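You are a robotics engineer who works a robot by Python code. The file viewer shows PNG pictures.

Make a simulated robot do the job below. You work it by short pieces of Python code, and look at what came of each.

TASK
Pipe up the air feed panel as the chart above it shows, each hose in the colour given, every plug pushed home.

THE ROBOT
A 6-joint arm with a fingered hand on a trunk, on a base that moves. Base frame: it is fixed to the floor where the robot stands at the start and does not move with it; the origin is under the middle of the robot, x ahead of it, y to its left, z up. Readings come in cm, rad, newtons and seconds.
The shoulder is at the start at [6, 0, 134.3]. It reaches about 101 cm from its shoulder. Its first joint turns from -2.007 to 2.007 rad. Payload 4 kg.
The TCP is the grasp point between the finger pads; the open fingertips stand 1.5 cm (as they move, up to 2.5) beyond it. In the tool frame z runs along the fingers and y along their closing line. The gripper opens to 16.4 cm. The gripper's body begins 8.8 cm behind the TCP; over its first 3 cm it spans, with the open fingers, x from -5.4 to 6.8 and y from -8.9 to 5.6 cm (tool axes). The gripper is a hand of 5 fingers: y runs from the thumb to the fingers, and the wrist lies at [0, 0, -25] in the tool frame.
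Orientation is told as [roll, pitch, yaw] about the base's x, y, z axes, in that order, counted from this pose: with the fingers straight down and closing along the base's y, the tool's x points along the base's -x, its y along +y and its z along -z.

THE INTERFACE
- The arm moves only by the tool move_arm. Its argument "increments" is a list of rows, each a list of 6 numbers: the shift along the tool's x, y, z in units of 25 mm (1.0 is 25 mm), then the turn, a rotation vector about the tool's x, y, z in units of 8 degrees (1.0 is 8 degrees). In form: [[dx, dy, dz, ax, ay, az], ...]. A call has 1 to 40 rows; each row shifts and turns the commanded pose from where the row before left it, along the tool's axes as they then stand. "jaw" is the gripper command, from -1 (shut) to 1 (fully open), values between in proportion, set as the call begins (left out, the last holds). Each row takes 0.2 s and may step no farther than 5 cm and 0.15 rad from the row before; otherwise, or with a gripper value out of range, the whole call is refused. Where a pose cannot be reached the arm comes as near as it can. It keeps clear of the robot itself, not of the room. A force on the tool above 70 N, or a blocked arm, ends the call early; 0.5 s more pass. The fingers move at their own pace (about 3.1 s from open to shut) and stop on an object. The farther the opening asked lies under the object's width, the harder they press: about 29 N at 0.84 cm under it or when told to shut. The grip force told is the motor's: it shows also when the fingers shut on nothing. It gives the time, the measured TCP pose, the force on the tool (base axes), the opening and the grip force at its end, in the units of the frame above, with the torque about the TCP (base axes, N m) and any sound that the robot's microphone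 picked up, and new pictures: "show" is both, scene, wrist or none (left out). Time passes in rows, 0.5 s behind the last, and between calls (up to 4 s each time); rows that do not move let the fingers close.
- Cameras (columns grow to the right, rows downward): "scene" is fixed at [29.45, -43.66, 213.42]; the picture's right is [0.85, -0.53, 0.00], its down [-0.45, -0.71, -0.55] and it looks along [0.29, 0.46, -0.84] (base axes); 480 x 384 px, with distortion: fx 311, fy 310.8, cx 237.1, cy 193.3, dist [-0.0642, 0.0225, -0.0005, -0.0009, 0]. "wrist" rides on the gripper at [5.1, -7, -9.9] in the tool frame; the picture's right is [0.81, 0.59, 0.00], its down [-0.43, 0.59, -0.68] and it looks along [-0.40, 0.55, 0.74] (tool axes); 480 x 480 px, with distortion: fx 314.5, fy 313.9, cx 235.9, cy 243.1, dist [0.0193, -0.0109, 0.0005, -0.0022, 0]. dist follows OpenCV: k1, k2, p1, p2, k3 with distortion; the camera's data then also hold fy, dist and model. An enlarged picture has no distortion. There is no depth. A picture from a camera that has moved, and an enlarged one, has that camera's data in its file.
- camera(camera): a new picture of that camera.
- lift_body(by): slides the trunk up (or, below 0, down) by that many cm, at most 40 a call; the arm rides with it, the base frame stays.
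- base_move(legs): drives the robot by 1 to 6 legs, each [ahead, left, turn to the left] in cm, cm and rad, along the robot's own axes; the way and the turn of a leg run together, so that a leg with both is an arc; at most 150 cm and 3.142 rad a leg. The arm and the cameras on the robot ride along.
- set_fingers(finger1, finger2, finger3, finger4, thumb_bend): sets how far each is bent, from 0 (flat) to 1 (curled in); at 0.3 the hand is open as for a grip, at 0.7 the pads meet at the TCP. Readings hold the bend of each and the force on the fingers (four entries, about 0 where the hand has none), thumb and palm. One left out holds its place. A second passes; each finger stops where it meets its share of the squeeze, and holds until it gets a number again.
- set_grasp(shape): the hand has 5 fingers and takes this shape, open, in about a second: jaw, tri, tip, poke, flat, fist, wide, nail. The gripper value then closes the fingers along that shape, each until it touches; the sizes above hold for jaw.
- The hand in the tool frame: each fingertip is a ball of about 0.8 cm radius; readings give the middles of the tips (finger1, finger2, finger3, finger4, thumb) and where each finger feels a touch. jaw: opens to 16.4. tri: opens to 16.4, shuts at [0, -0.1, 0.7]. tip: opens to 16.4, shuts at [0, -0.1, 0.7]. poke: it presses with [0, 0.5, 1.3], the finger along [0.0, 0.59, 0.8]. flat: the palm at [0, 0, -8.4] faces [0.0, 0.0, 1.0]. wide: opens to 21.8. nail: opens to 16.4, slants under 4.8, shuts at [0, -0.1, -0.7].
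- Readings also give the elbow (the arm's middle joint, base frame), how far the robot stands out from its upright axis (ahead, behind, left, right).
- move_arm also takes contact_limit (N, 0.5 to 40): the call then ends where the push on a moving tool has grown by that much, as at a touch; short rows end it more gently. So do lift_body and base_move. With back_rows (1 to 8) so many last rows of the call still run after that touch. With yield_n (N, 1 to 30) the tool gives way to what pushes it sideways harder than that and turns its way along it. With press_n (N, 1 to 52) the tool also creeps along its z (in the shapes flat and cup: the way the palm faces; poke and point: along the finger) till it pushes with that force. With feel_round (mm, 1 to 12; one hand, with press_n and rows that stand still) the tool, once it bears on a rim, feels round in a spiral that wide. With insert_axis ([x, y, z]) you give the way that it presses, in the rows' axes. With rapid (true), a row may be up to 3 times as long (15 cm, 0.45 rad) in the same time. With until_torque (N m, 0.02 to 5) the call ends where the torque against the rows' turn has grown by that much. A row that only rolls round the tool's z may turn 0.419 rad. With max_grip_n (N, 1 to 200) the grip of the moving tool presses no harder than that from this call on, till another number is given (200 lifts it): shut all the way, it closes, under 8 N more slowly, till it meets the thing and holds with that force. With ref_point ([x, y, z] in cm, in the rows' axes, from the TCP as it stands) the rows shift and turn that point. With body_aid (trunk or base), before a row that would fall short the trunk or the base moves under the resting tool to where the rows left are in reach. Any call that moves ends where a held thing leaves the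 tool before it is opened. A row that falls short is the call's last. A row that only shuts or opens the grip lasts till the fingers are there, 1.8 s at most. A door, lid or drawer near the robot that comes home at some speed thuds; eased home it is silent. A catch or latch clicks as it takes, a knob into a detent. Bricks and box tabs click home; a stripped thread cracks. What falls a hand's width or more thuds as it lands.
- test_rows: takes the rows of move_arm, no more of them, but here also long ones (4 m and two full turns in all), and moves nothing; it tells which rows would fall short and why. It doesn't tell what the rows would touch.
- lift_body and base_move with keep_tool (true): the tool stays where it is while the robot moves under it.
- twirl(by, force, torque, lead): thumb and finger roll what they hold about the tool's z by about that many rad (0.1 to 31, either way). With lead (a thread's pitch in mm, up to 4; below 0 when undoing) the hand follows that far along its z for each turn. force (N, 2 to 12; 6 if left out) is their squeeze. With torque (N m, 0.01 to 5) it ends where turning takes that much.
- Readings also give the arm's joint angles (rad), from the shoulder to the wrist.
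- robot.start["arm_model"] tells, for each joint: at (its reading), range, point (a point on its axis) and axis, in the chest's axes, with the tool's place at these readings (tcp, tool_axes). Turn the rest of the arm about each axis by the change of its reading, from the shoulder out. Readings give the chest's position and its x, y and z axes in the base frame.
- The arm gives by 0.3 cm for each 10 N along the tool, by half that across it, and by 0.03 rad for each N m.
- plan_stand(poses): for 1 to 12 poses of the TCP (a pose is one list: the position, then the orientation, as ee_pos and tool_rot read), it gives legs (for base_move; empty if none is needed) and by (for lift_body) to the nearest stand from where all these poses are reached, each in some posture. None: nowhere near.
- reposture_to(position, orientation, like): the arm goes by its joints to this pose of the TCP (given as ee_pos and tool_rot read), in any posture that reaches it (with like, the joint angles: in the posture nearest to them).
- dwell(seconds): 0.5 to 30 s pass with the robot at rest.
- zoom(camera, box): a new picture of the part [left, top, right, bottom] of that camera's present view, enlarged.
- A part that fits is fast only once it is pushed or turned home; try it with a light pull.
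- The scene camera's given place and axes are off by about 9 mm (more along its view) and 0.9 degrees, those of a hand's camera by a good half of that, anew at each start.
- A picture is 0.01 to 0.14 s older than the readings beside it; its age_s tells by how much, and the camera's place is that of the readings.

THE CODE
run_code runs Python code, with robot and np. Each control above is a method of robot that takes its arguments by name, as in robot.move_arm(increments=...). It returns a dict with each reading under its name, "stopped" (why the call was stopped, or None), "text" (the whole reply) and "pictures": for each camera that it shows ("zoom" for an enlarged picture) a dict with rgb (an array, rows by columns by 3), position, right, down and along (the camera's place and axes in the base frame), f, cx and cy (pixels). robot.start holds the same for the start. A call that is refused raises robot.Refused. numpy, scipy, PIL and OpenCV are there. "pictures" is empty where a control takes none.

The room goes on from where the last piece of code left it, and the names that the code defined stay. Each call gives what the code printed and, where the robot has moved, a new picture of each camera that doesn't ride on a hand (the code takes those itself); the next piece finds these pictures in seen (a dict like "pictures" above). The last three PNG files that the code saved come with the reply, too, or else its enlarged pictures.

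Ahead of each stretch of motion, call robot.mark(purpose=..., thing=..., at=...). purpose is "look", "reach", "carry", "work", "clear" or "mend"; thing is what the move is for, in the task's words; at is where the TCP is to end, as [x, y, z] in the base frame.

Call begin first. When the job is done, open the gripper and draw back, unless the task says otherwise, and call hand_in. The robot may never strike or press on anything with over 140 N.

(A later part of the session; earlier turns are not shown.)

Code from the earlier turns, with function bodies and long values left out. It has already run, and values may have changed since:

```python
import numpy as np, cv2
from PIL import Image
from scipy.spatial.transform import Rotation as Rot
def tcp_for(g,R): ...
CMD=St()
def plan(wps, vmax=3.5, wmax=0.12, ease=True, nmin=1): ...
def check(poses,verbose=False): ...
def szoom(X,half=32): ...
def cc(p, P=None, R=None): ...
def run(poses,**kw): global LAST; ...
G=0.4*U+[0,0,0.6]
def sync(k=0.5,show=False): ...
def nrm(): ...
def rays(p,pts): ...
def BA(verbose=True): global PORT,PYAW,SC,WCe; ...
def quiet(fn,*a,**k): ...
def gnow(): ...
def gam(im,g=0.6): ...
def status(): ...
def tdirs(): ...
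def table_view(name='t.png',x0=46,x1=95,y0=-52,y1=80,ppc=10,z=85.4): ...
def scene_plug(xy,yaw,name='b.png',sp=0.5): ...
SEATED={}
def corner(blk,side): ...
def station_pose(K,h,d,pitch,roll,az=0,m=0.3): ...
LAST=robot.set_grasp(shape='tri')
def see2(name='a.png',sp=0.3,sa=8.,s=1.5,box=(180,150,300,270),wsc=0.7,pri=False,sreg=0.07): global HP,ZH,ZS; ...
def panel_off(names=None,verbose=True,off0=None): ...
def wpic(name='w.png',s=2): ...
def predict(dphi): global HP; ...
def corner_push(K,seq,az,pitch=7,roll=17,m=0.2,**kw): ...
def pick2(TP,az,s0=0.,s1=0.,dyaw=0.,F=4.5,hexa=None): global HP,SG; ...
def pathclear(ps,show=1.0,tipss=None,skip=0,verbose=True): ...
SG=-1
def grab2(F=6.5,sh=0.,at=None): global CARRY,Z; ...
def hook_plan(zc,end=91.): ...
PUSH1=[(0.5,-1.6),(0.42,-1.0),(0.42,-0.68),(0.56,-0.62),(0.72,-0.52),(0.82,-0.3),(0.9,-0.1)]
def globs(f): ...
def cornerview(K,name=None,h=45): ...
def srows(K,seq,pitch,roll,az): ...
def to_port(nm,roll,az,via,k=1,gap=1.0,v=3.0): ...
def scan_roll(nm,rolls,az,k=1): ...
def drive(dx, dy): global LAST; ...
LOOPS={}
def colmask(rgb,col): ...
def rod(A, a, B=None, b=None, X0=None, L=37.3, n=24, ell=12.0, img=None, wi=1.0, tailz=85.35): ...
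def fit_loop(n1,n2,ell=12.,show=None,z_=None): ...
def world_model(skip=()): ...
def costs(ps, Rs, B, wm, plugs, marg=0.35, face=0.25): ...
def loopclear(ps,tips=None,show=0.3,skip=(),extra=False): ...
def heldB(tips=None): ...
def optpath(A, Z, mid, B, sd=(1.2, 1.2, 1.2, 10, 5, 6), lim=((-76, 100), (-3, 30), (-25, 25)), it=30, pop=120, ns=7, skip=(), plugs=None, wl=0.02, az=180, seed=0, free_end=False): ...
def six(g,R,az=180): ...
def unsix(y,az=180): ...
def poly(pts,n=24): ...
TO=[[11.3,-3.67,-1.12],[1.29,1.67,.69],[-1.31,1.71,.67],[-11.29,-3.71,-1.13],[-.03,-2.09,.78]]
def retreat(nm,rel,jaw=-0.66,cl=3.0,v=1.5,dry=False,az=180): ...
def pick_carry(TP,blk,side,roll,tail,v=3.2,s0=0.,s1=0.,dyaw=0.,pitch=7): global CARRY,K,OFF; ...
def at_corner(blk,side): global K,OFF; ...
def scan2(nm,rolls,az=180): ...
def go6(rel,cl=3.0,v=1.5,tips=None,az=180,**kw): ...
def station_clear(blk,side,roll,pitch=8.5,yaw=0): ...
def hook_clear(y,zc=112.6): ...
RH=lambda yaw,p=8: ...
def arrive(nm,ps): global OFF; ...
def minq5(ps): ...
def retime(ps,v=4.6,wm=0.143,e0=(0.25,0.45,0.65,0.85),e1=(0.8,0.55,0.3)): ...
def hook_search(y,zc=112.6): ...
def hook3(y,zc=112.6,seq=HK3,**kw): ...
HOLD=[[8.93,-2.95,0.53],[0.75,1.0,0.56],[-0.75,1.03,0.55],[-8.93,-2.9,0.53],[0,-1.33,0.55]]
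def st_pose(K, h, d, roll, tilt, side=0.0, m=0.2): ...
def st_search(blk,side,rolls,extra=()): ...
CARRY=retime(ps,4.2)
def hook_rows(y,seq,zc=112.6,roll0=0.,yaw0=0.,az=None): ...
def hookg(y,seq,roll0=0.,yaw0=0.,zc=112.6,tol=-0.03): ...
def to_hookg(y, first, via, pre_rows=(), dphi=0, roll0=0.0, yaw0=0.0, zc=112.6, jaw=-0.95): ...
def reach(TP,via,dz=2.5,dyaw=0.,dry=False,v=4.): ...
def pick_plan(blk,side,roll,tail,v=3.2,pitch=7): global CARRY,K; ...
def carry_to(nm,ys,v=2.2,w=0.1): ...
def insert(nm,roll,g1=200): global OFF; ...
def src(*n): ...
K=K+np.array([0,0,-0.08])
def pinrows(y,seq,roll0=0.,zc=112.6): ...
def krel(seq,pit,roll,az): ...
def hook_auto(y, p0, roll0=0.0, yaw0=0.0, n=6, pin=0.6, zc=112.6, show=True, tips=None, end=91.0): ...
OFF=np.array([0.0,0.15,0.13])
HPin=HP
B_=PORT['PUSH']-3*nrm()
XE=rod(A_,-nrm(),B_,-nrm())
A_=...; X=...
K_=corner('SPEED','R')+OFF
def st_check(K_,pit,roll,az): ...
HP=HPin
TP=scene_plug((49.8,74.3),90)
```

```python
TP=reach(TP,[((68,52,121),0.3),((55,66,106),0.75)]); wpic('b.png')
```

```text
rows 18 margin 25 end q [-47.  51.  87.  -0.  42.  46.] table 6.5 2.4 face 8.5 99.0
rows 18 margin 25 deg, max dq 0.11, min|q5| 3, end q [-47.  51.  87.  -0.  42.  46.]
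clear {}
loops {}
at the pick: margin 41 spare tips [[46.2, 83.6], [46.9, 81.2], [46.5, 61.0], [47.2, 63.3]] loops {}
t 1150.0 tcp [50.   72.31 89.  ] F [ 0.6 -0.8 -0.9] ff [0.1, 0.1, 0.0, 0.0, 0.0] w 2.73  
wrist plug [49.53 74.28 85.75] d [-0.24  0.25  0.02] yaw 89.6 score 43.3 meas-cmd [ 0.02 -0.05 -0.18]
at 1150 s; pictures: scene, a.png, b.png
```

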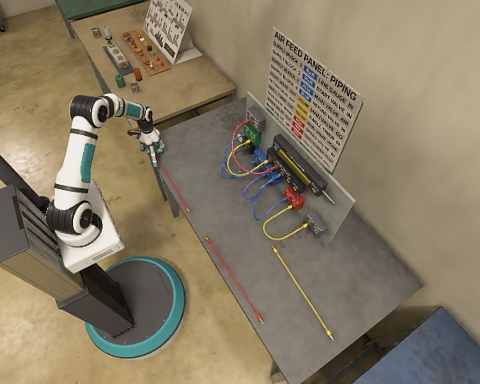

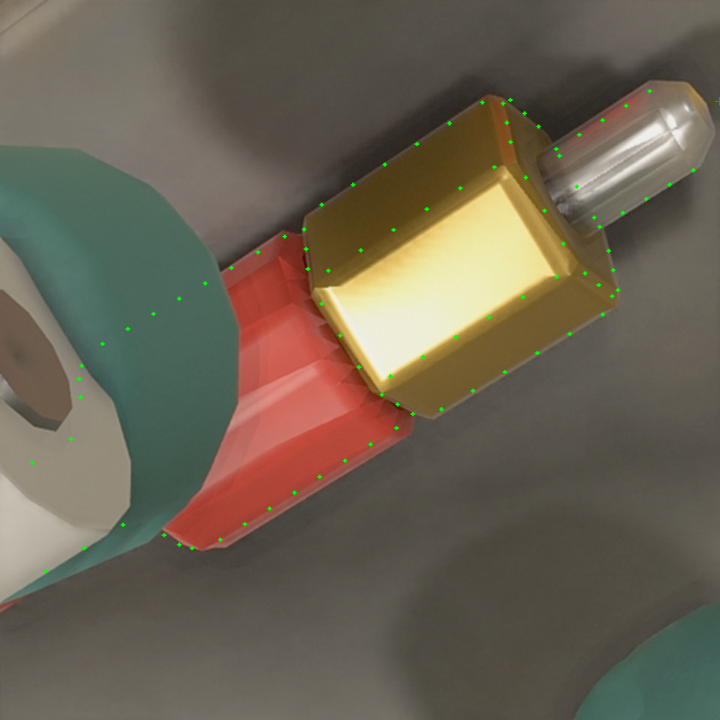

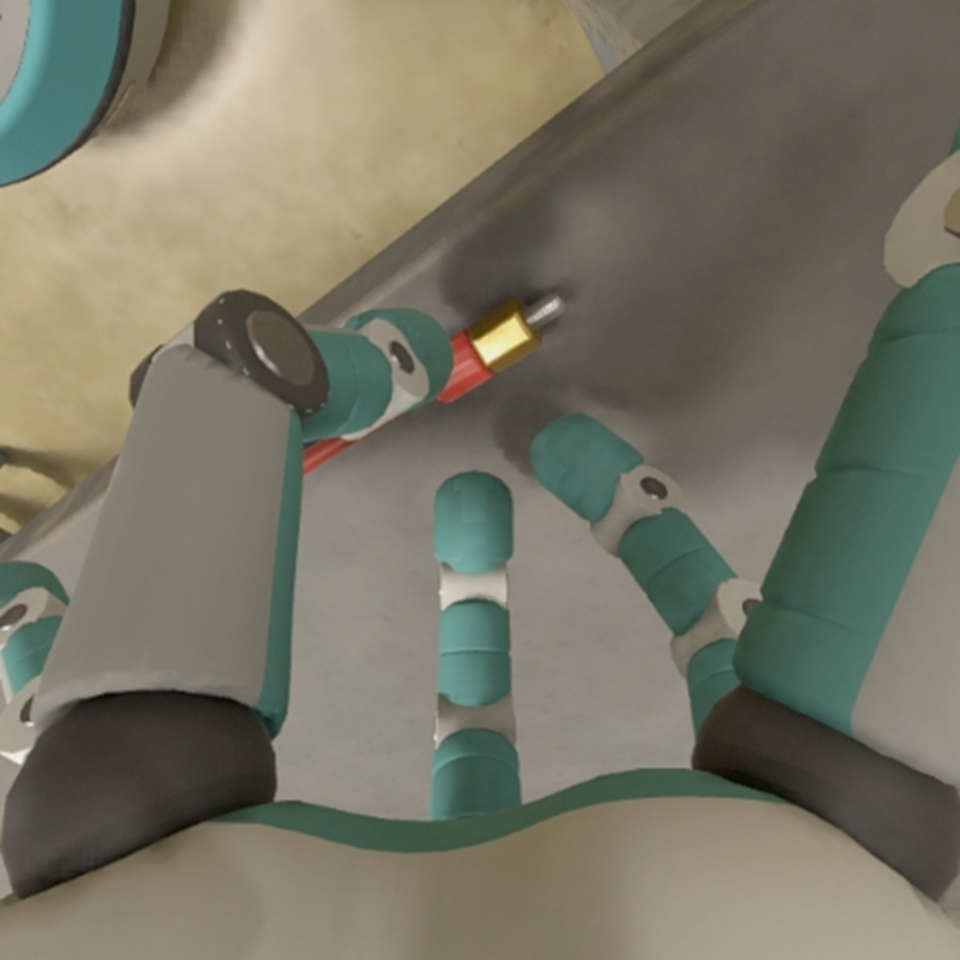

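```python
pc=cc(robot.camera(camera='wrist')['pictures']['wrist'])
for uv in ((215,128),(270,85)):
    d=rays(pc,np.array([uv],float))[0]; o=np.array(pc['position']); print('edge',(o+d*(85.05-o[2])/d[2]).round(1))
pick2(TP,0)
def showcarry(step=2):
    for p,R in CARRY[::step]: print((p+R@G).round(1),'plug dir',(SG*R[:,0]).round(2),'z',R[:,2].round(2))
ok=pick_plan('SPEED','R',12,[((52,66,100),0.74),((58,57,110),0.92),((69,45,118),1.0),((80,37.5,121),1.0)],3.2); print(ok); showcarry()
```

```text
edge [47.1 73.1 85. ]
edge [47.  76.2 85. ]
touch at 85.78 [0.0, 1.2, 1.1, 0.1, 0.5, 0.1] [-0.2, 1.2, 2.9]     f2 [1.35 1.75 0.76]>[-0.25 -0.03  0.87] | f3 [-1.32  1.67  0.78]>[ 0.18 -0.03  0.8 ] | th [ 0.07 -2.22  0.71]>[ 0.   -0.25  0.92]
rows 33 margin 5 end q [ -7.  32. 102.   9. -38.  95.] table 0.8 24.8 face 4.1 1.0
rows 31 margin 5 deg, max dq 0.17, min|q5| 4, end q [ -7.  32. 102.   9. -38.  95.]
clear {}
loops {'f4-SPEED_IN': (-0.52, 'row 24', 'f40', '6cm')}
True
[49.5 72.6 86.3] plug dir [0.01 1.   0.  ] z [ 0.  0. -1.]
[49.5 72.5 88.4] plug dir [0.04 1.   0.04] z [ 0.03  0.04 -1.  ]
[49.5 71.8 90.2] plug dir [0.16 0.97 0.19] z [ 0.15  0.17 -0.97]
[49.5 70.9 92.4] plug dir [0.27 0.88 0.4 ] z [ 0.3   0.31 -0.9 ]
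[49.5 70.3 94.4] plug dir [0.33 0.73 0.6 ] z [ 0.45  0.44 -0.78]
[50.3 68.6 97. ] plug dir [0.34 0.54 0.77] z [ 0.6   0.51 -0.62]
[ 52.5  65.2 100.9] plug dir [0.32 0.32 0.89] z [ 0.73  0.52 -0.44]
[ 54.9  61.4 105.5] plug dir [0.28 0.16 0.95] z [ 0.81  0.48 -0.32]
[ 57.7  57.4 109.7] plug dir [0.24 0.04 0.97] z [ 0.88  0.42 -0.24]
[ 61.1  53.1 113.1] plug dir [ 0.21 -0.04  0.98] z [ 0.92  0.34 -0.18]
[ 65.   48.8 115.9] plug dir [ 0.17 -0.11  0.98] z [ 0.96  0.25 -0.14]
[ 69.4  44.7 118.1] plug dir [ 0.15 -0.15  0.98] z [ 0.98  0.17 -0.12]
[ 74.1  40.8 120. ] plug dir [ 0.14 -0.17  0.98] z [ 0.99  0.1  -0.12]
[ 79.5  37.7 121. ] plug dir [ 0.13 -0.19  0.97] z [ 0.99  0.04 -0.12]
[ 85.   36.1 120.9] plug dir [ 0.12 -0.2   0.97] z [ 0.99  0.02 -0.12]
[ 87.7  35.7 120.8] plug dir [ 0.12 -0.21  0.97] z [ 0.99  0.01 -0.12]
at 1152 s; pictures: scene
```

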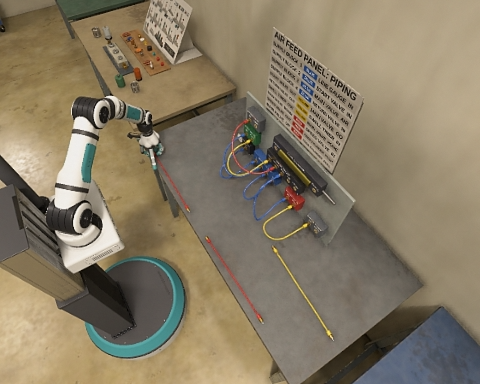

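```python
ok=pick_plan('SPEED','R',12,[((52,66,100),0.72),((58.5,55,110.5),0.92),((68,40,119),1.0),((79,34.8,122),1.0)],3.0); print(ok)
lc=loopclear(CARRY[3:],HOLD)
if ok and not lc: print(grab2())
```

```text
rows 35 margin 3 end q [ -7.  32. 102.   9. -38.  95.] table 0.8 24.8 face 4.0 1.0
rows 33 margin 3 deg, max dq 0.18, min|q5| 5, end q [ -7.  32. 102.   9. -38.  95.]
clear {}
loops {}
True
loops {}
t 1152.9 tcp [49.72 72.56 86.4 ] F [0.4 0.4 2.1] ff [0.0, 2.5, 2.6, 0.0, 4.0] w 1.54  
    f2 [0.68 1.04 0.49]>[-0.21 -0.36  0.05] | f3 [-0.77  1.1   0.51]>[ 0.2  -0.37  0.06] | th [ 0.02 -1.35  0.45]>[-0.02  0.66  0.03]
t 1160.0 tcp [ 87.08  35.54 120.79] F [ 0.1  0.5 -0.1] ff [0.1, 2.4, 2.4, 0.0, 3.6] w 1.45  
    f2 [0.72 1.05 0.54]>[-0.21 -0.25  0.1 ] | f3 [-0.6   0.95  0.49]>[ 0.09 -0.1  -0.04] | th [ 0.06 -1.2   0.53]>[ 0.03  0.61 -0.1 ]
True
at 1160 s; pictures: scene, 2319_zoom.png, 2321_zoom.png
```

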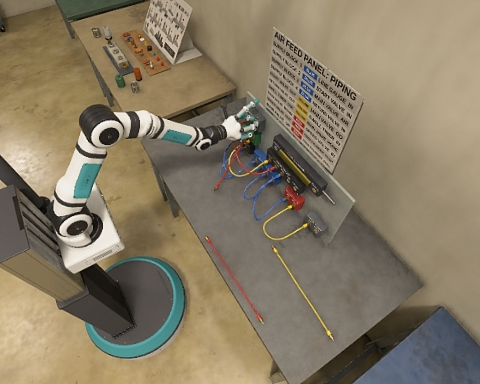

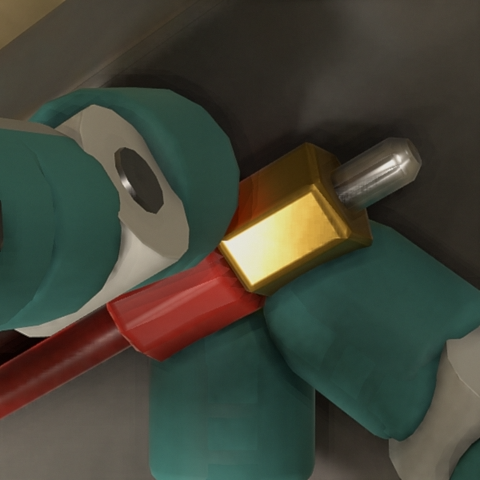

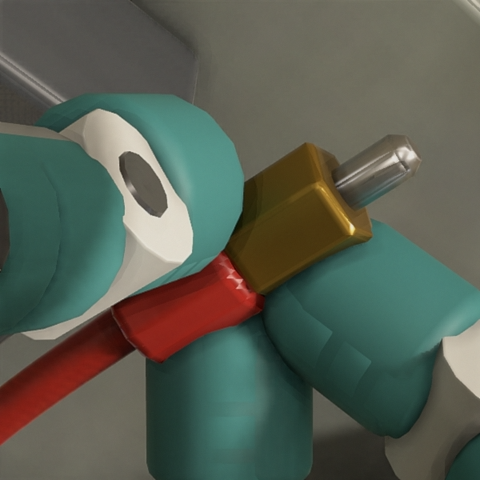

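```python
at_corner('SPEED','R'); print(OFF,K); z_=szoom(np.array([76,34,100.]),26); Image.fromarray(cv2.resize(gam(z_['rgb'],.8),None,fx=2,fy=2)).save('t.png')
```

```text
PUSH [-0.01  0.12  0.07] 100% => off [-0.03  0.15  0.09] sd [0.11 0.14 0.11]
scores [59.5, 59.5] sreg [-0.   -0.04] P [ 1.63 -0.24  0.79] a [1.    0.007 0.03 ] phi 1.7 e 0.22 hexahead 1.57 | f2(n-0.22 d1.31 F2.4) f3(n-0.23 d1.23 F2.4) th(n-0.21 d0.97 F3.6)
[-0.026  0.147  0.086] [ 90.187  35.747 119.586]
at 1160 s; pictures: a.png, b.png, t.png
```

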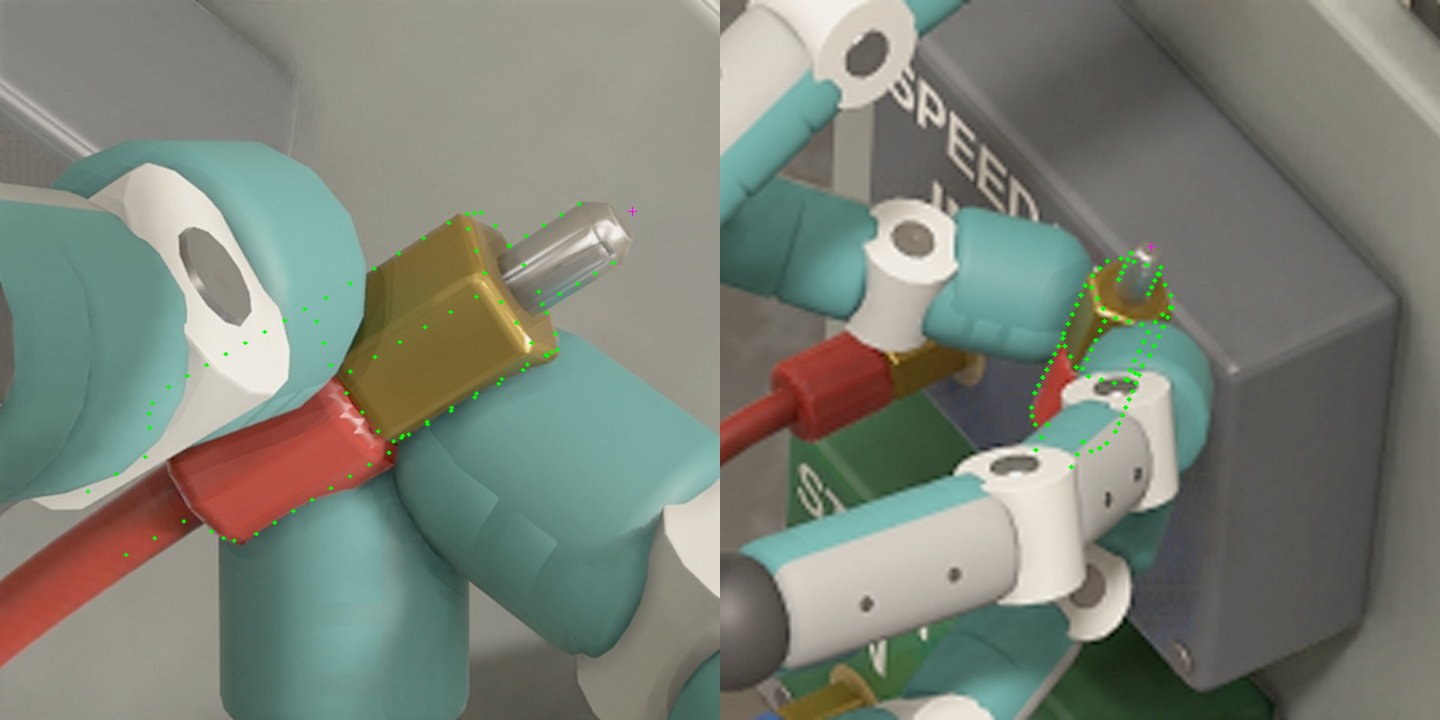

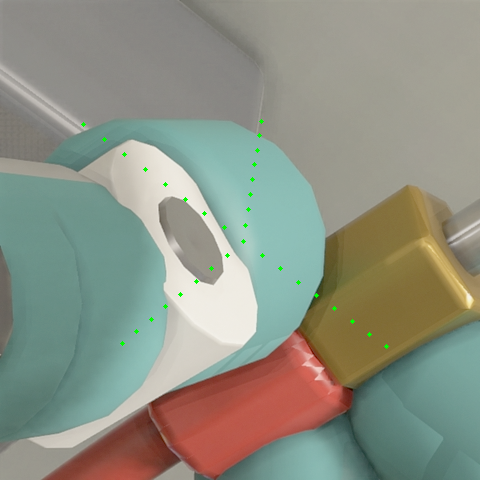

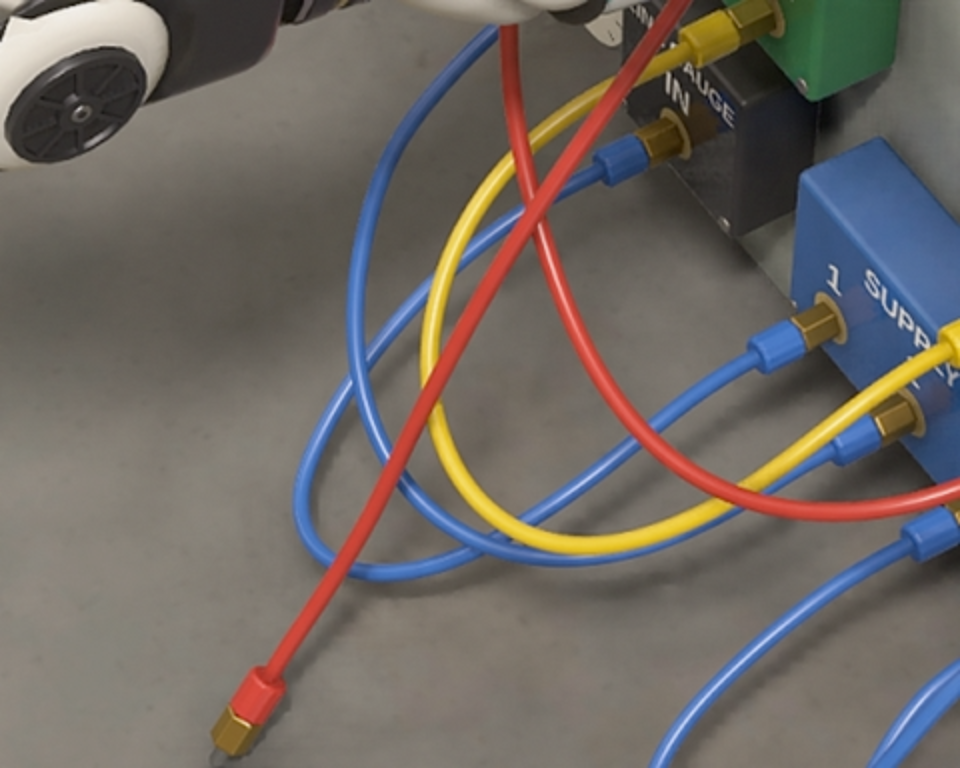

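```python
K=K+np.array([0,0,-0.08])
robot.mark(purpose='work',thing='red hose plug: turn it in the fingers on the block corner',at=list(map(float,K)))
corner_push(K,PUSH1+[(.93,.08),(.95,.22)],0,9,12); predict(35); im=see2(); _=hook_plan(112.6)
```

```text
t 1162.0 tcp [ 89.94  35.55 120.49] F [-1.1 -0.1  1.1] ff [0.0, 0.0, 2.6, 0.0, 2.9] w 1.32  
    f2 [0.7  0.9  0.48]>None | f3 [-0.51  0.84  0.53]>[ 0.19 -0.11 -0.09] | th [-0.03 -0.98  0.38]>[-0.03  0.34  0.17]
scores [57.0, 56.3] sreg [-0.06  0.02] P [ 1.   -0.4   1.68] a [ 0.703 -0.069  0.707] phi 45.2 e 0.19 hexahead 1.58 | f2(n-0.64 d1.38 F0.0) f3(n0.25 d1.14 F2.6) th(n-0.19 d0.72 F2.9)
hexahead 1.54 phi 45 pin centre in by 0.60 [[110.52, -1.0], [110.82, -1.0], [111.06, -1.24], [111.32, -1.43], [111.61, -1.56], [111.92, -1.65], [112.24, -1.78]]
at 1162 s; pictures: scene, a.png
```

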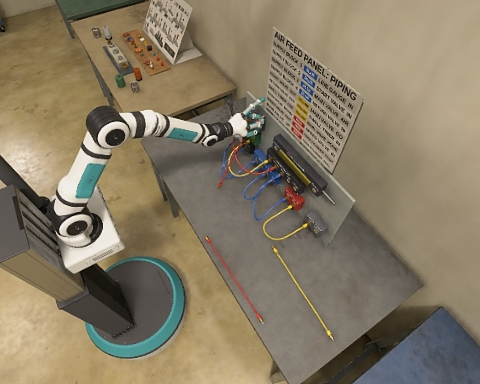

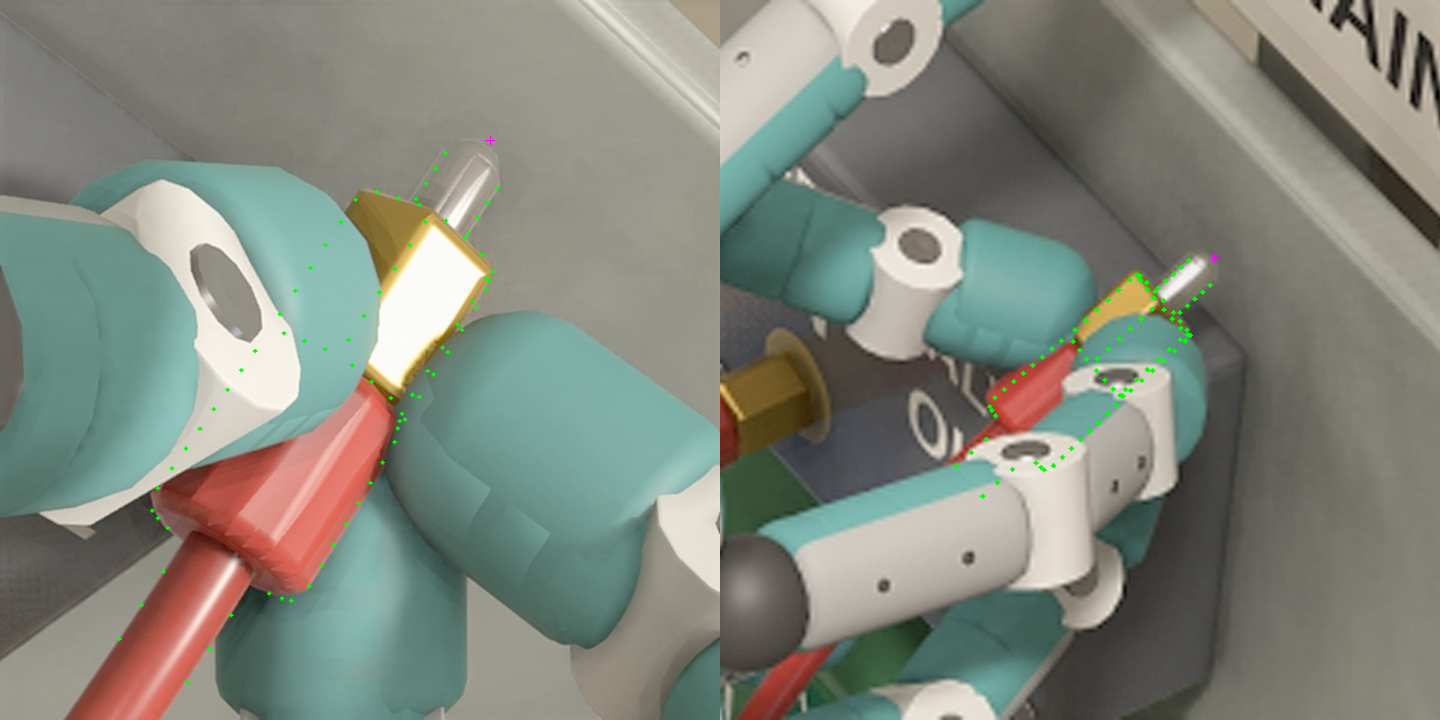

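```python
ps=srows(K,[(.92,.33)],9.5,12,0)+srows(K,[(.9,.43)],10.3,12,0); pathclear(ps,0.4,(None,)); quiet(run,ps); status(); tdirs(); predict(5); im=see2(); _=hook_plan(112.6)
```

```text
clear {'f3-SPEED': (0.08, 1), 'th-SPEED': (0.1, 1), 'f4-SPEED': (0.21, 0)}
t 1163.0 tcp [ 90.16  35.56 120.41] F [-0.2 -0.4  1. ] ff [0.0, 0.1, 1.4, 0.0, 1.5] w 1.14  
    f2 [0.69 0.95 0.53]>None | f3 [-0.75  0.86  0.57]>[ 0.43 -0.15 -0.08] | th [ 0.01 -1.06  0.55]>[0.06 0.33 0.05]
scores [56.5, 56.4] sreg [-0.1  -0.06] P [ 0.86 -0.28  1.87] a [ 0.573 -0.024  0.819] phi 55.0 e 0.04 hexahead 1.59 | f2(n-0.63 d1.36 F0.1) f3(n0.58 d1.24 F1.4) th(n-0.06 d0.82 F1.5)
hexahead 1.60 phi 55 pin centre in by 0.60 [[110.76, -1.27], [111.06, -1.27], [111.32, -1.45], [111.61, -1.59], [111.92, -1.68], [112.24, -1.8]]
at 1163 s; pictures: scene, a.png
```

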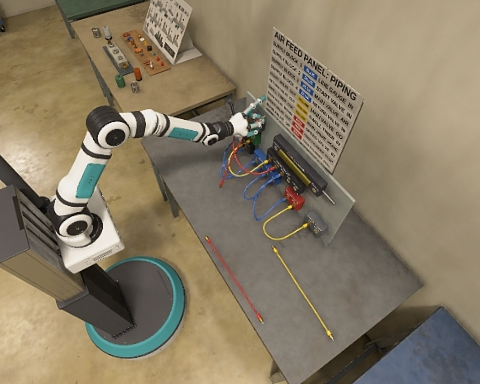

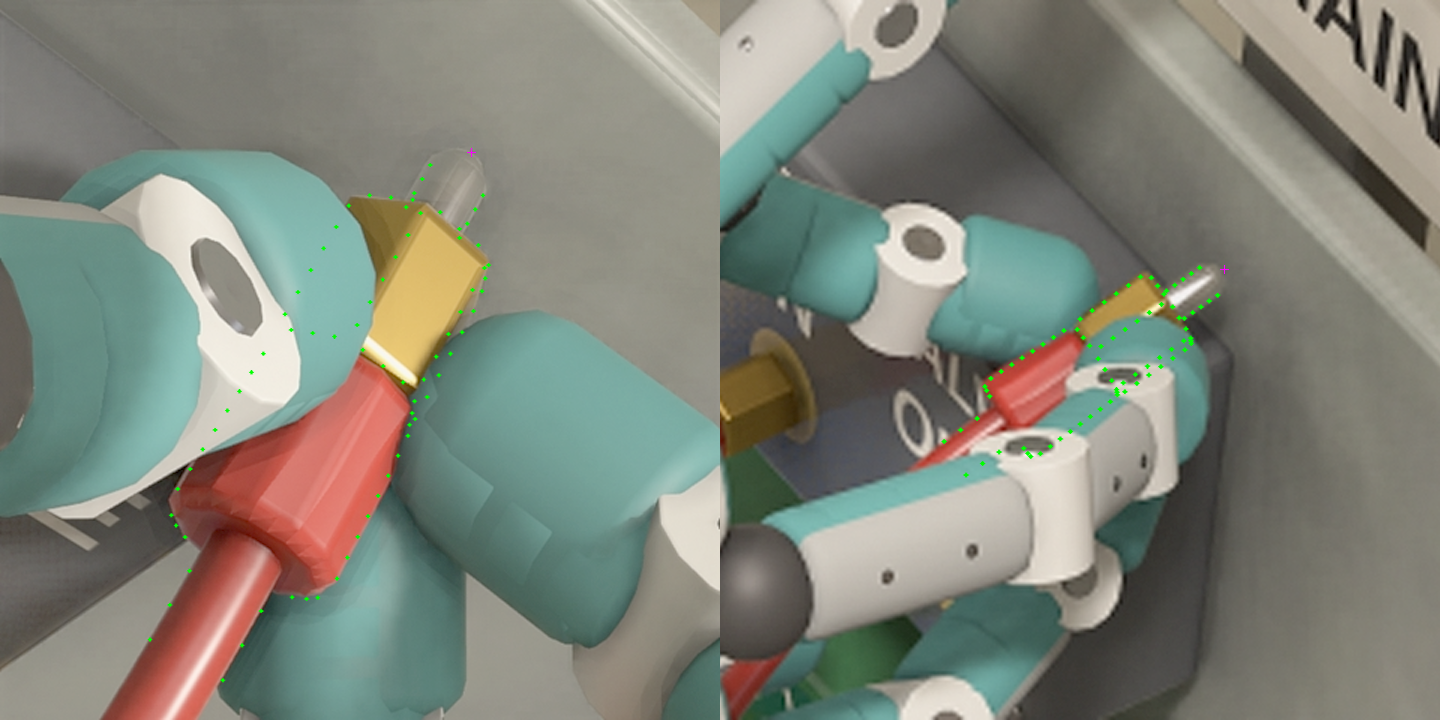

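```python
quiet(run,[(CMD.p.copy(),CMD.R.copy())]*2,jaw=-1,max_grip_n=7.5); status(); tdirs(); im=see2(); _=hook_plan(112.6)
```

```text
t 1163.8 tcp [ 90.16  35.56 120.41] F [-0.5  0.1  0.5] ff [0.0, 2.5, 2.1, 0.0, 2.5] w 1.04  
    f2 [0.67 0.78 0.45]>[-0.44 -0.17  0.14] | f3 [-0.75  0.86  0.57]>[ 0.5  -0.12 -0.09] | th [ 0.07 -1.03  0.49]>[-0.08  0.36  0.09]
scores [51.5, 51.5] sreg [-0.08 -0.02] P [ 0.81 -0.3   1.92] a [ 0.538 -0.021  0.843] phi 57.4 e 0.10 hexahead 1.62 | f2(n-0.67 d1.25 F2.5) f3(n0.59 d1.26 F2.1) th(n-0.15 d0.78 F2.5)
hexahead 1.61 phi 57 pin centre in by 0.60 [[110.84, -1.33], [111.14, -1.33], [111.39, -1.49], [111.66, -1.61], [111.95, -1.7], [112.24, -1.81]]
at 1164 s; pictures: scene, a.png
```

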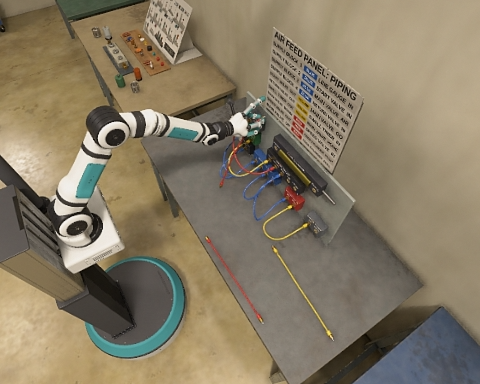

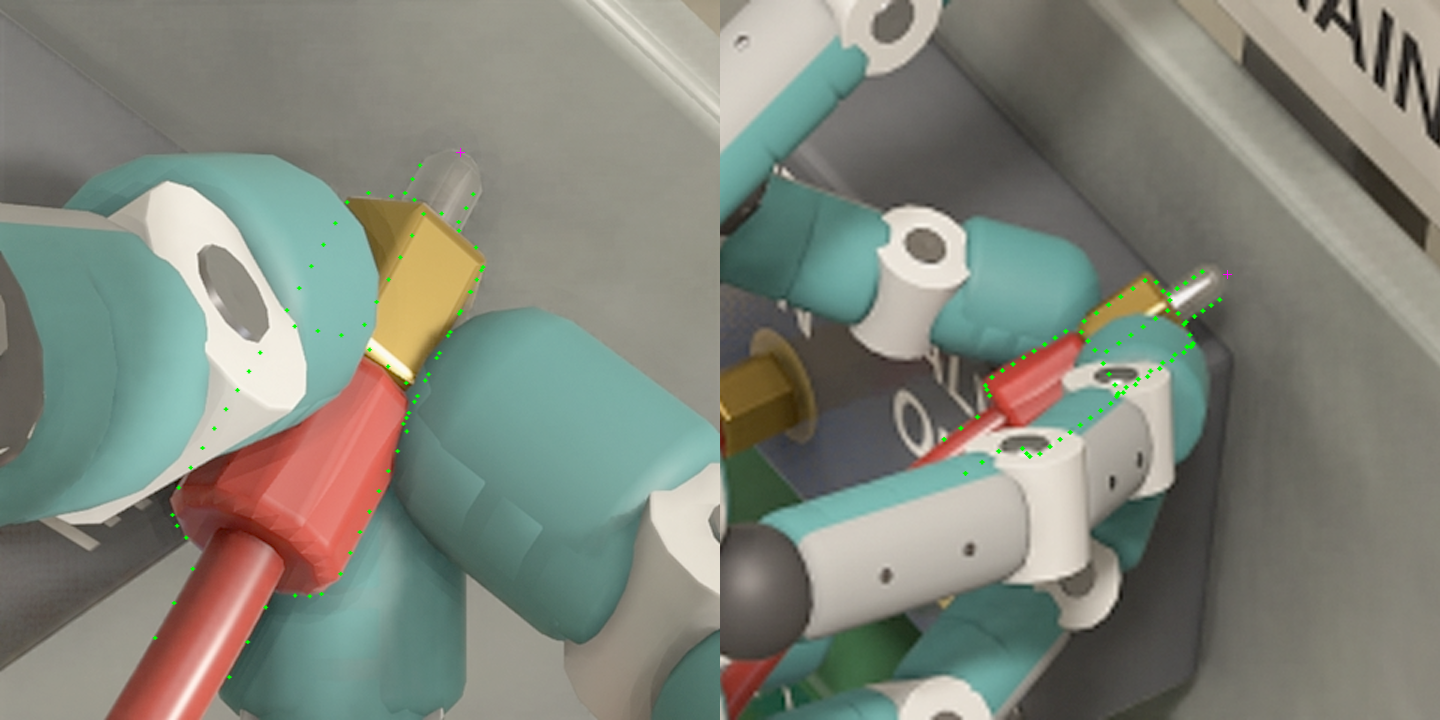

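```python
_=hook_auto(24.6,4,4,n=4)
to_hookg(24.6,(-2.05,-1.55,4,0,0),[(33,119.6,-2.8),(28.5,115.5,-3.0),(25.4,111.6,-2.9)],roll0=4,jaw=-1)
OFF=panel_off(); im=see2(sp=.2,sa=8); _=hook_plan(112.6)
```

```text
(np.float64(-1.54), np.float64(-1.61), np.float64(4.0), 0, 0) {}
(np.float64(-1.32), np.float64(-1.41), np.float64(4.0), 0, 0) {'f4-plug GO': 0.49}
(np.float64(-1.1), np.float64(-1.54), np.float64(2.9), 0, 0) {'f4-plug GO': 0.49}
(np.float64(-0.86), np.float64(-1.64), np.float64(1.9), 0, 0) {'f4-plug GO': 0.49}
(np.float64(-0.61), np.float64(-1.72), np.float64(1.1), 0, 0) {'f4-plug GO': 0.5}
(np.float64(-0.34), np.float64(-1.82), np.float64(0.5), 0, 0) {}
loops {}
margin 26
clear {}
loops {}
t 1166.6 tcp [ 88.15  24.52 110.67] F [0.5 0.  0.5] ff [0.0, 2.7, 2.2, 0.0, 2.3] w 1.07  
    f2 [0.67 0.78 0.45]>[-0.41 -0.14  0.14] | f3 [-0.75  0.86  0.57]>[ 0.35 -0.18 -0.04] | th [ 0.07 -1.03  0.49]>[-0.17  0.34  0.12]
PUSH [ 0.09  0.19 -0.07] 96% | UP [-0.14  0.39  0.14] 62% => off [ 0.04  0.22 -0.06] sd [0.1  0.08 0.04]
scores [58.0, 57.9] sreg [-0.04  0.02] P [ 0.76 -0.25  1.99] a [ 0.574 -0.028  0.818] phi 54.9 e 0.24 hexahead 1.65 | f2(n-0.81 d1.28 F2.7) f3(n0.42 d1.14 F2.2) th(n-0.29 d0.87 F2.3)
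hexahead 1.64 phi 55 pin centre in by 0.60 [[110.86, -1.38], [111.16, -1.38], [111.4, -1.57], [111.67, -1.71], [111.95, -1.8], [112.24, -1.93]]
at 1167 s; pictures: scene, a.png
```

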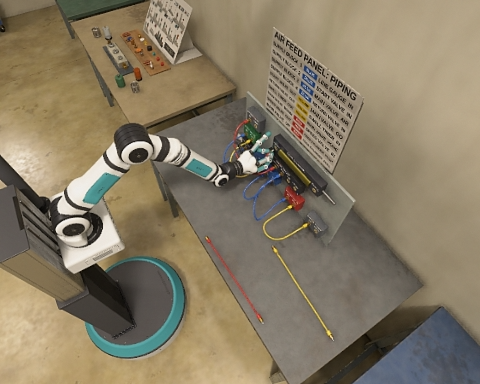

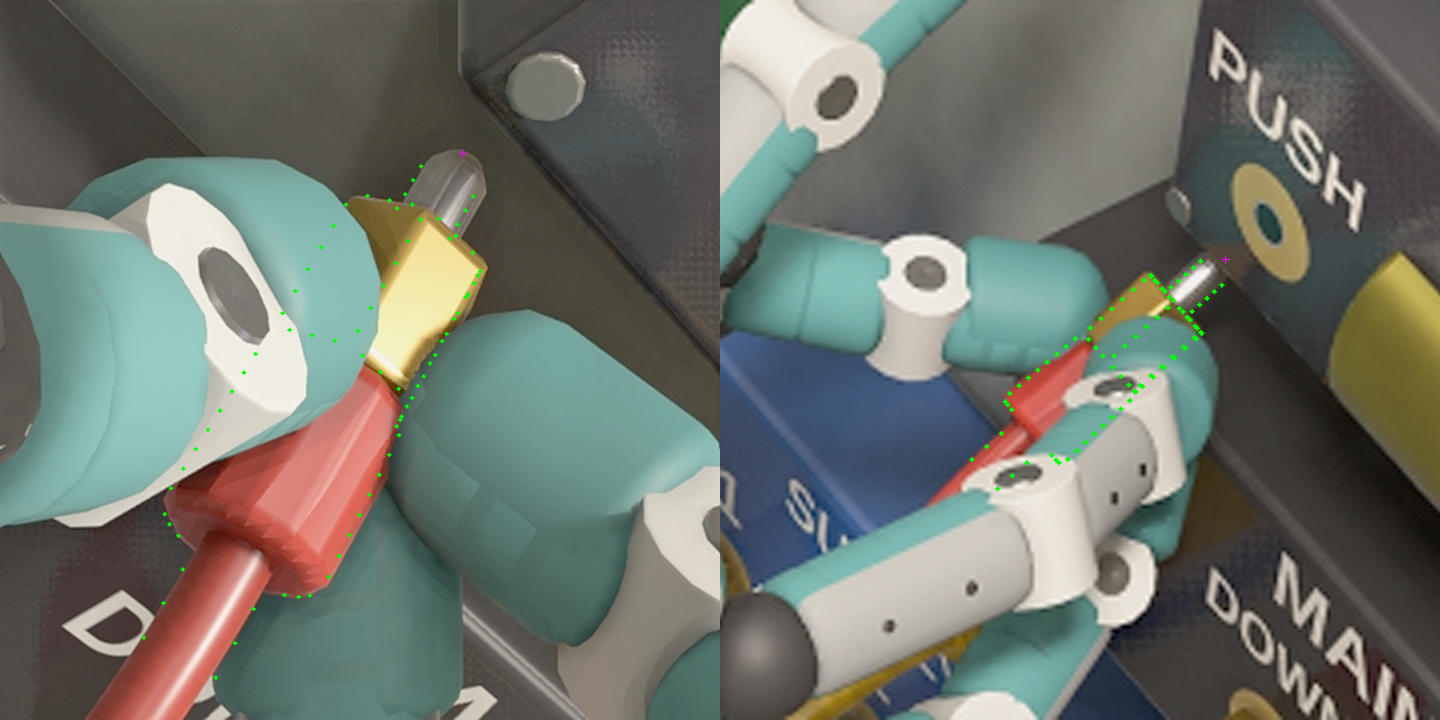

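```python
OFF=np.array([0.0,0.2,-0.02])
seq=hook_auto(24.5,4,4,n=4,pin=0.65,show=False); seq=[tuple(map(float,s)) for s in seq[1:]]; print(seq)
r_=hookg(24.5,seq,roll0=4)
```

```text
loops {}
margin 26
[(-1.3, -1.41, 4.0, 0.0, 0.0), (-1.09, -1.57, 2.9, 0.0, 0.0), (-0.86, -1.68, 1.9, 0.0, 0.0), (-0.61, -1.82, 1.1, 0.0, 0.0), (-0.34, -1.93, 0.5, 0.0, 0.0)]
clear {'f4-plug GO': (0.32, 0)}
t 1168.6 tcp [ 87.55  24.38 112.52] F [-1.3 -0.2 -0.5] ff [0.0, 0.0, 0.1, 0.2, 0.0] w 0.03 stopped in row 5: the held thing left the tool; the commanded pose is now the measured one 
    f2 [0.61 0.69 0.82]>None | f3 [-0.79  0.74  0.83]>None | th [-0.01 -0.95  0.64]>None
scores [7.9, 7.8, 7.8] P [-0.17 -0.3   1.87] a [ 0.007 -0.016  1.   ] phi 89.6 e 0.13 hexahead 1.14 | f2(n-0.79 d1.25 F0.0) f3(n0.61 d1.19 F0.1) th(n-0.17 d0.69 F0.0)
at 1169 s; pictures: scene, a.png
```

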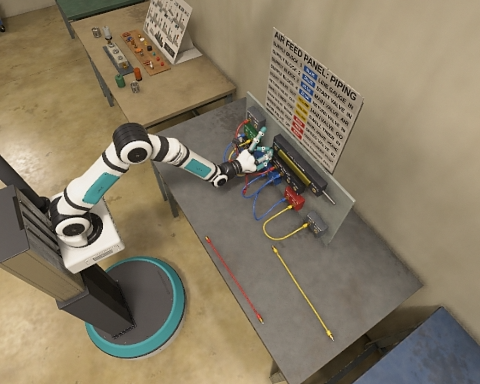

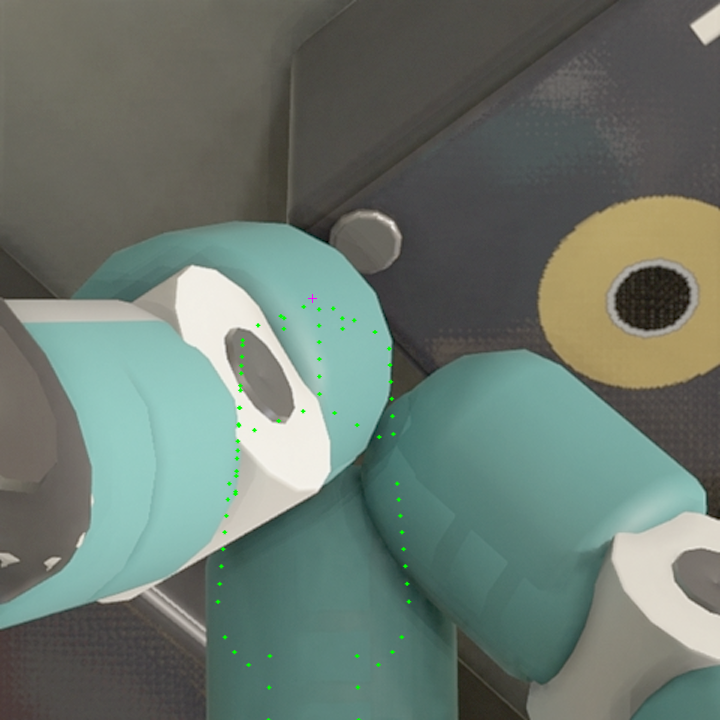

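```python
print(LAST['text']); z_=szoom(np.array([80,27,100.]),26); Image.fromarray(cv2.resize(gam(z_['rgb'],.8),None,fx=2,fy=2)).save('a.png'); wpic('b.png'); table_view('t.png')
```

```text
clock: 1168.6
ee_pos: [87.55, 24.38, 112.52]
tool_rot: [-1.507, 1.502, 1.646]
wrist_force: [-1.3, -0.2, -0.5]
torque: [0.01, 0.0, -0.01]
grip_width: 0.03
gripper_force: 0.4
shape: tri
bend: [0.01, 0.69, 0.68, 0.0, 0.7]
finger forces: [0.0, 0.0, 0.1, 0.2, 0.0, 0.0]
fingertips: [[11.11, -3.55, -0.94], [0.61, 0.69, 0.82], [-0.79, 0.74, 0.83], [-11.08, -3.58, -0.99], [-0.01, -0.95, 0.64]]
joint angles: [0.093, 0.787, 0.0, 1.756, -0.12, -0.974, 1.707]
elbow: [36.61, 26.42, 143.77]
joints allow a turn about the tool's z of: [1.222, -4.712]
trunk travel left (down, up): [-74.6, 24.4]
robot x, y, heading: [2.67, 29.55, 0.004]
stands out: [86.7, 34.2, 30.8, 30.8]
chest position: [3.11, 29.18, 121.81]
chest axes: [[1.0, 0.002, -0.002], [-0.002, 1.0, -0.0007], [0.002, 0.0007, 1.0]]
stopped in row 5: the held thing left the tool; the commanded pose is now the measured one
at 1171 s; pictures: a.png, b.png, t.png
```

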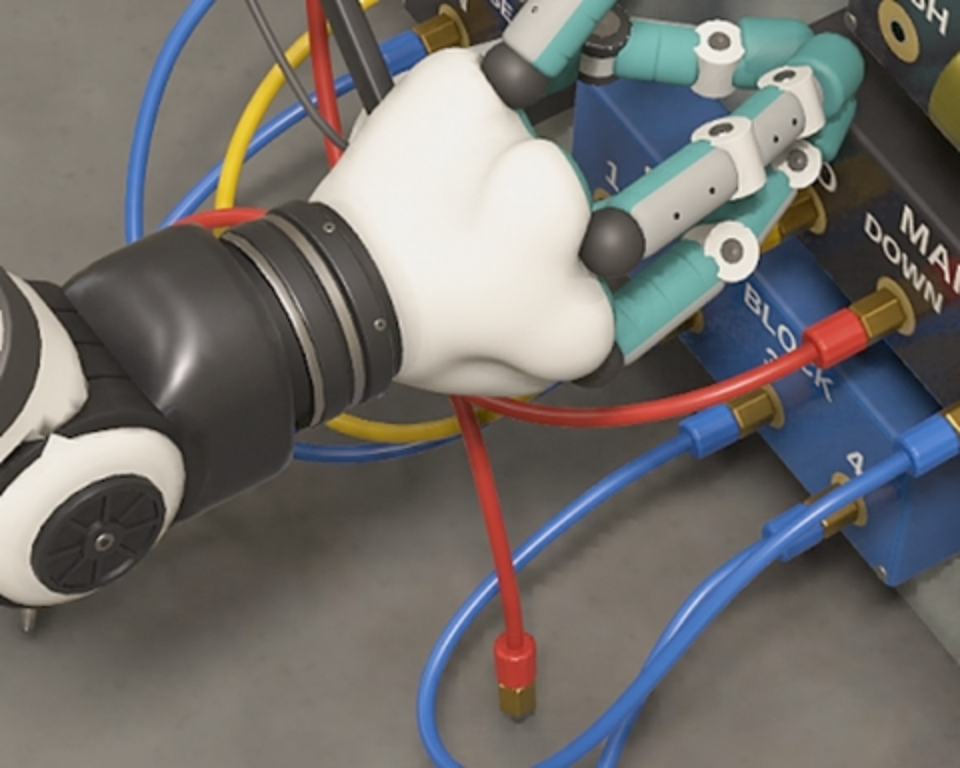

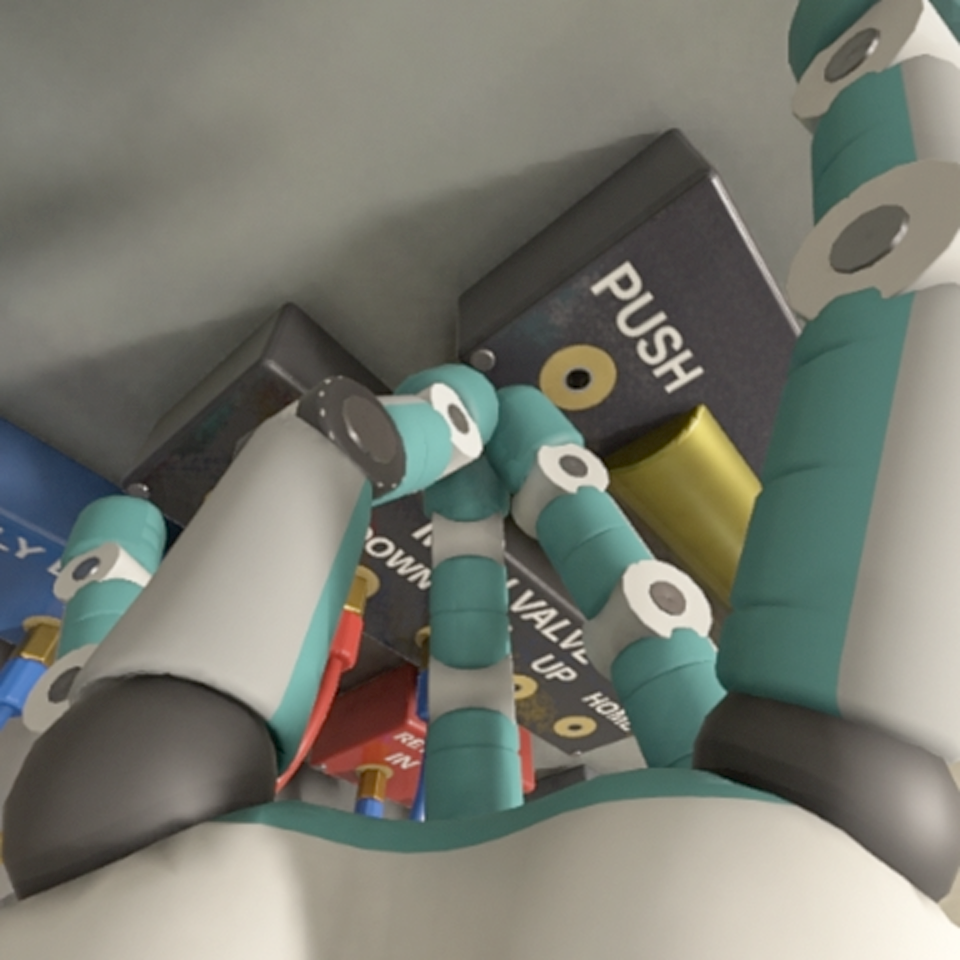

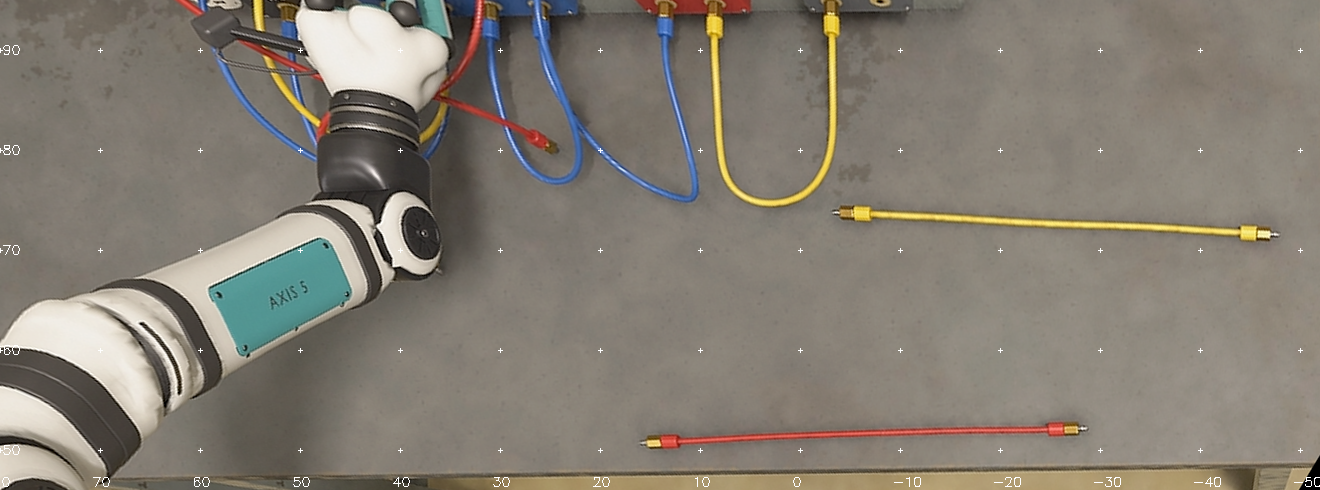

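```python
sync(0.6)
A=six(gnow(),CMD.R,0); print(A)
rel=[(-1.2,0.8,3,0,2,0),(-3.5,2,8,-3,10,0),(-9,5,11,-15,26,0),(-16,9,10,-35,42,0)]
ps=plan([unsix(A+y,0) for y in np.array(rel,float)],2.5,0.12,True); m=check(ps); c=pathclear(ps,0.8,(TO,)); lc=loopclear(ps,TO,0.6)
for p,R in ps[::3]: print((p+R@G).round(1),R[:,2].round(2))
```

```text
[ 88.207  24.59  112.528   3.934   0.251  -0.027]
rows 13 margin 24 deg, max dq 0.36, min|q5| 2, end q [ -6.   6. 114. -16.  13.  78.]
clear {}
loops {}
[ 87.9  24.8 113.2] [ 1.    0.01 -0.01]
[ 85.6  26.1 119.1] [ 0.99  0.01 -0.13]
[ 81.1  28.6 123.1] [ 0.93  0.02 -0.36]
[ 75.8  31.5 123.4] [ 0.83  0.02 -0.56]
[ 72.2  33.6 122.5] [ 0.74  0.01 -0.67]
at 1171 s; pictures: none, as the robot has not moved
```

```python
rel=[(-1.2,0.8,3,0,2,0),(-3.5,2,8,-3,8,0),(-8,4,11,-10,18,0)]
ps=plan([unsix(A+y,0) for y in np.array(rel,float)],2.2,0.11,True); m=check(ps); c=pathclear(ps,0.8,(TO,)); lc=loopclear(ps,TO,0.6)
robot.mark(purpose='mend',thing='red hose plug (slipped out of the fingers)',at=list(map(float,ps[-1][0])))
quiet(run,ps,jaw=-0.66,max_grip_n=200); status()
z_=szoom(np.array([74,31,93.]),17); Image.fromarray(cv2.resize(gam(z_['rgb'],.8),None,fx=2,fy=2)).save('a.png'); wpic('b.png'); table_view('t.png')
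```

```text
rows 9 margin 26 deg, max dq 0.11, min|q5| 22, end q [  1.  16. 114.  -4. -22.  87.]
clear {'f2-BARREL': (0.78, 0)}
loops {}
t 1173.1 tcp [ 79.63  28.38 123.74] F [-0.5  0.2  0.7] ff [0.0, 0.0, 0.0, 0.0, 0.0] w 2.63
at 1173 s; pictures: scene, a.png, b.png, t.png
```

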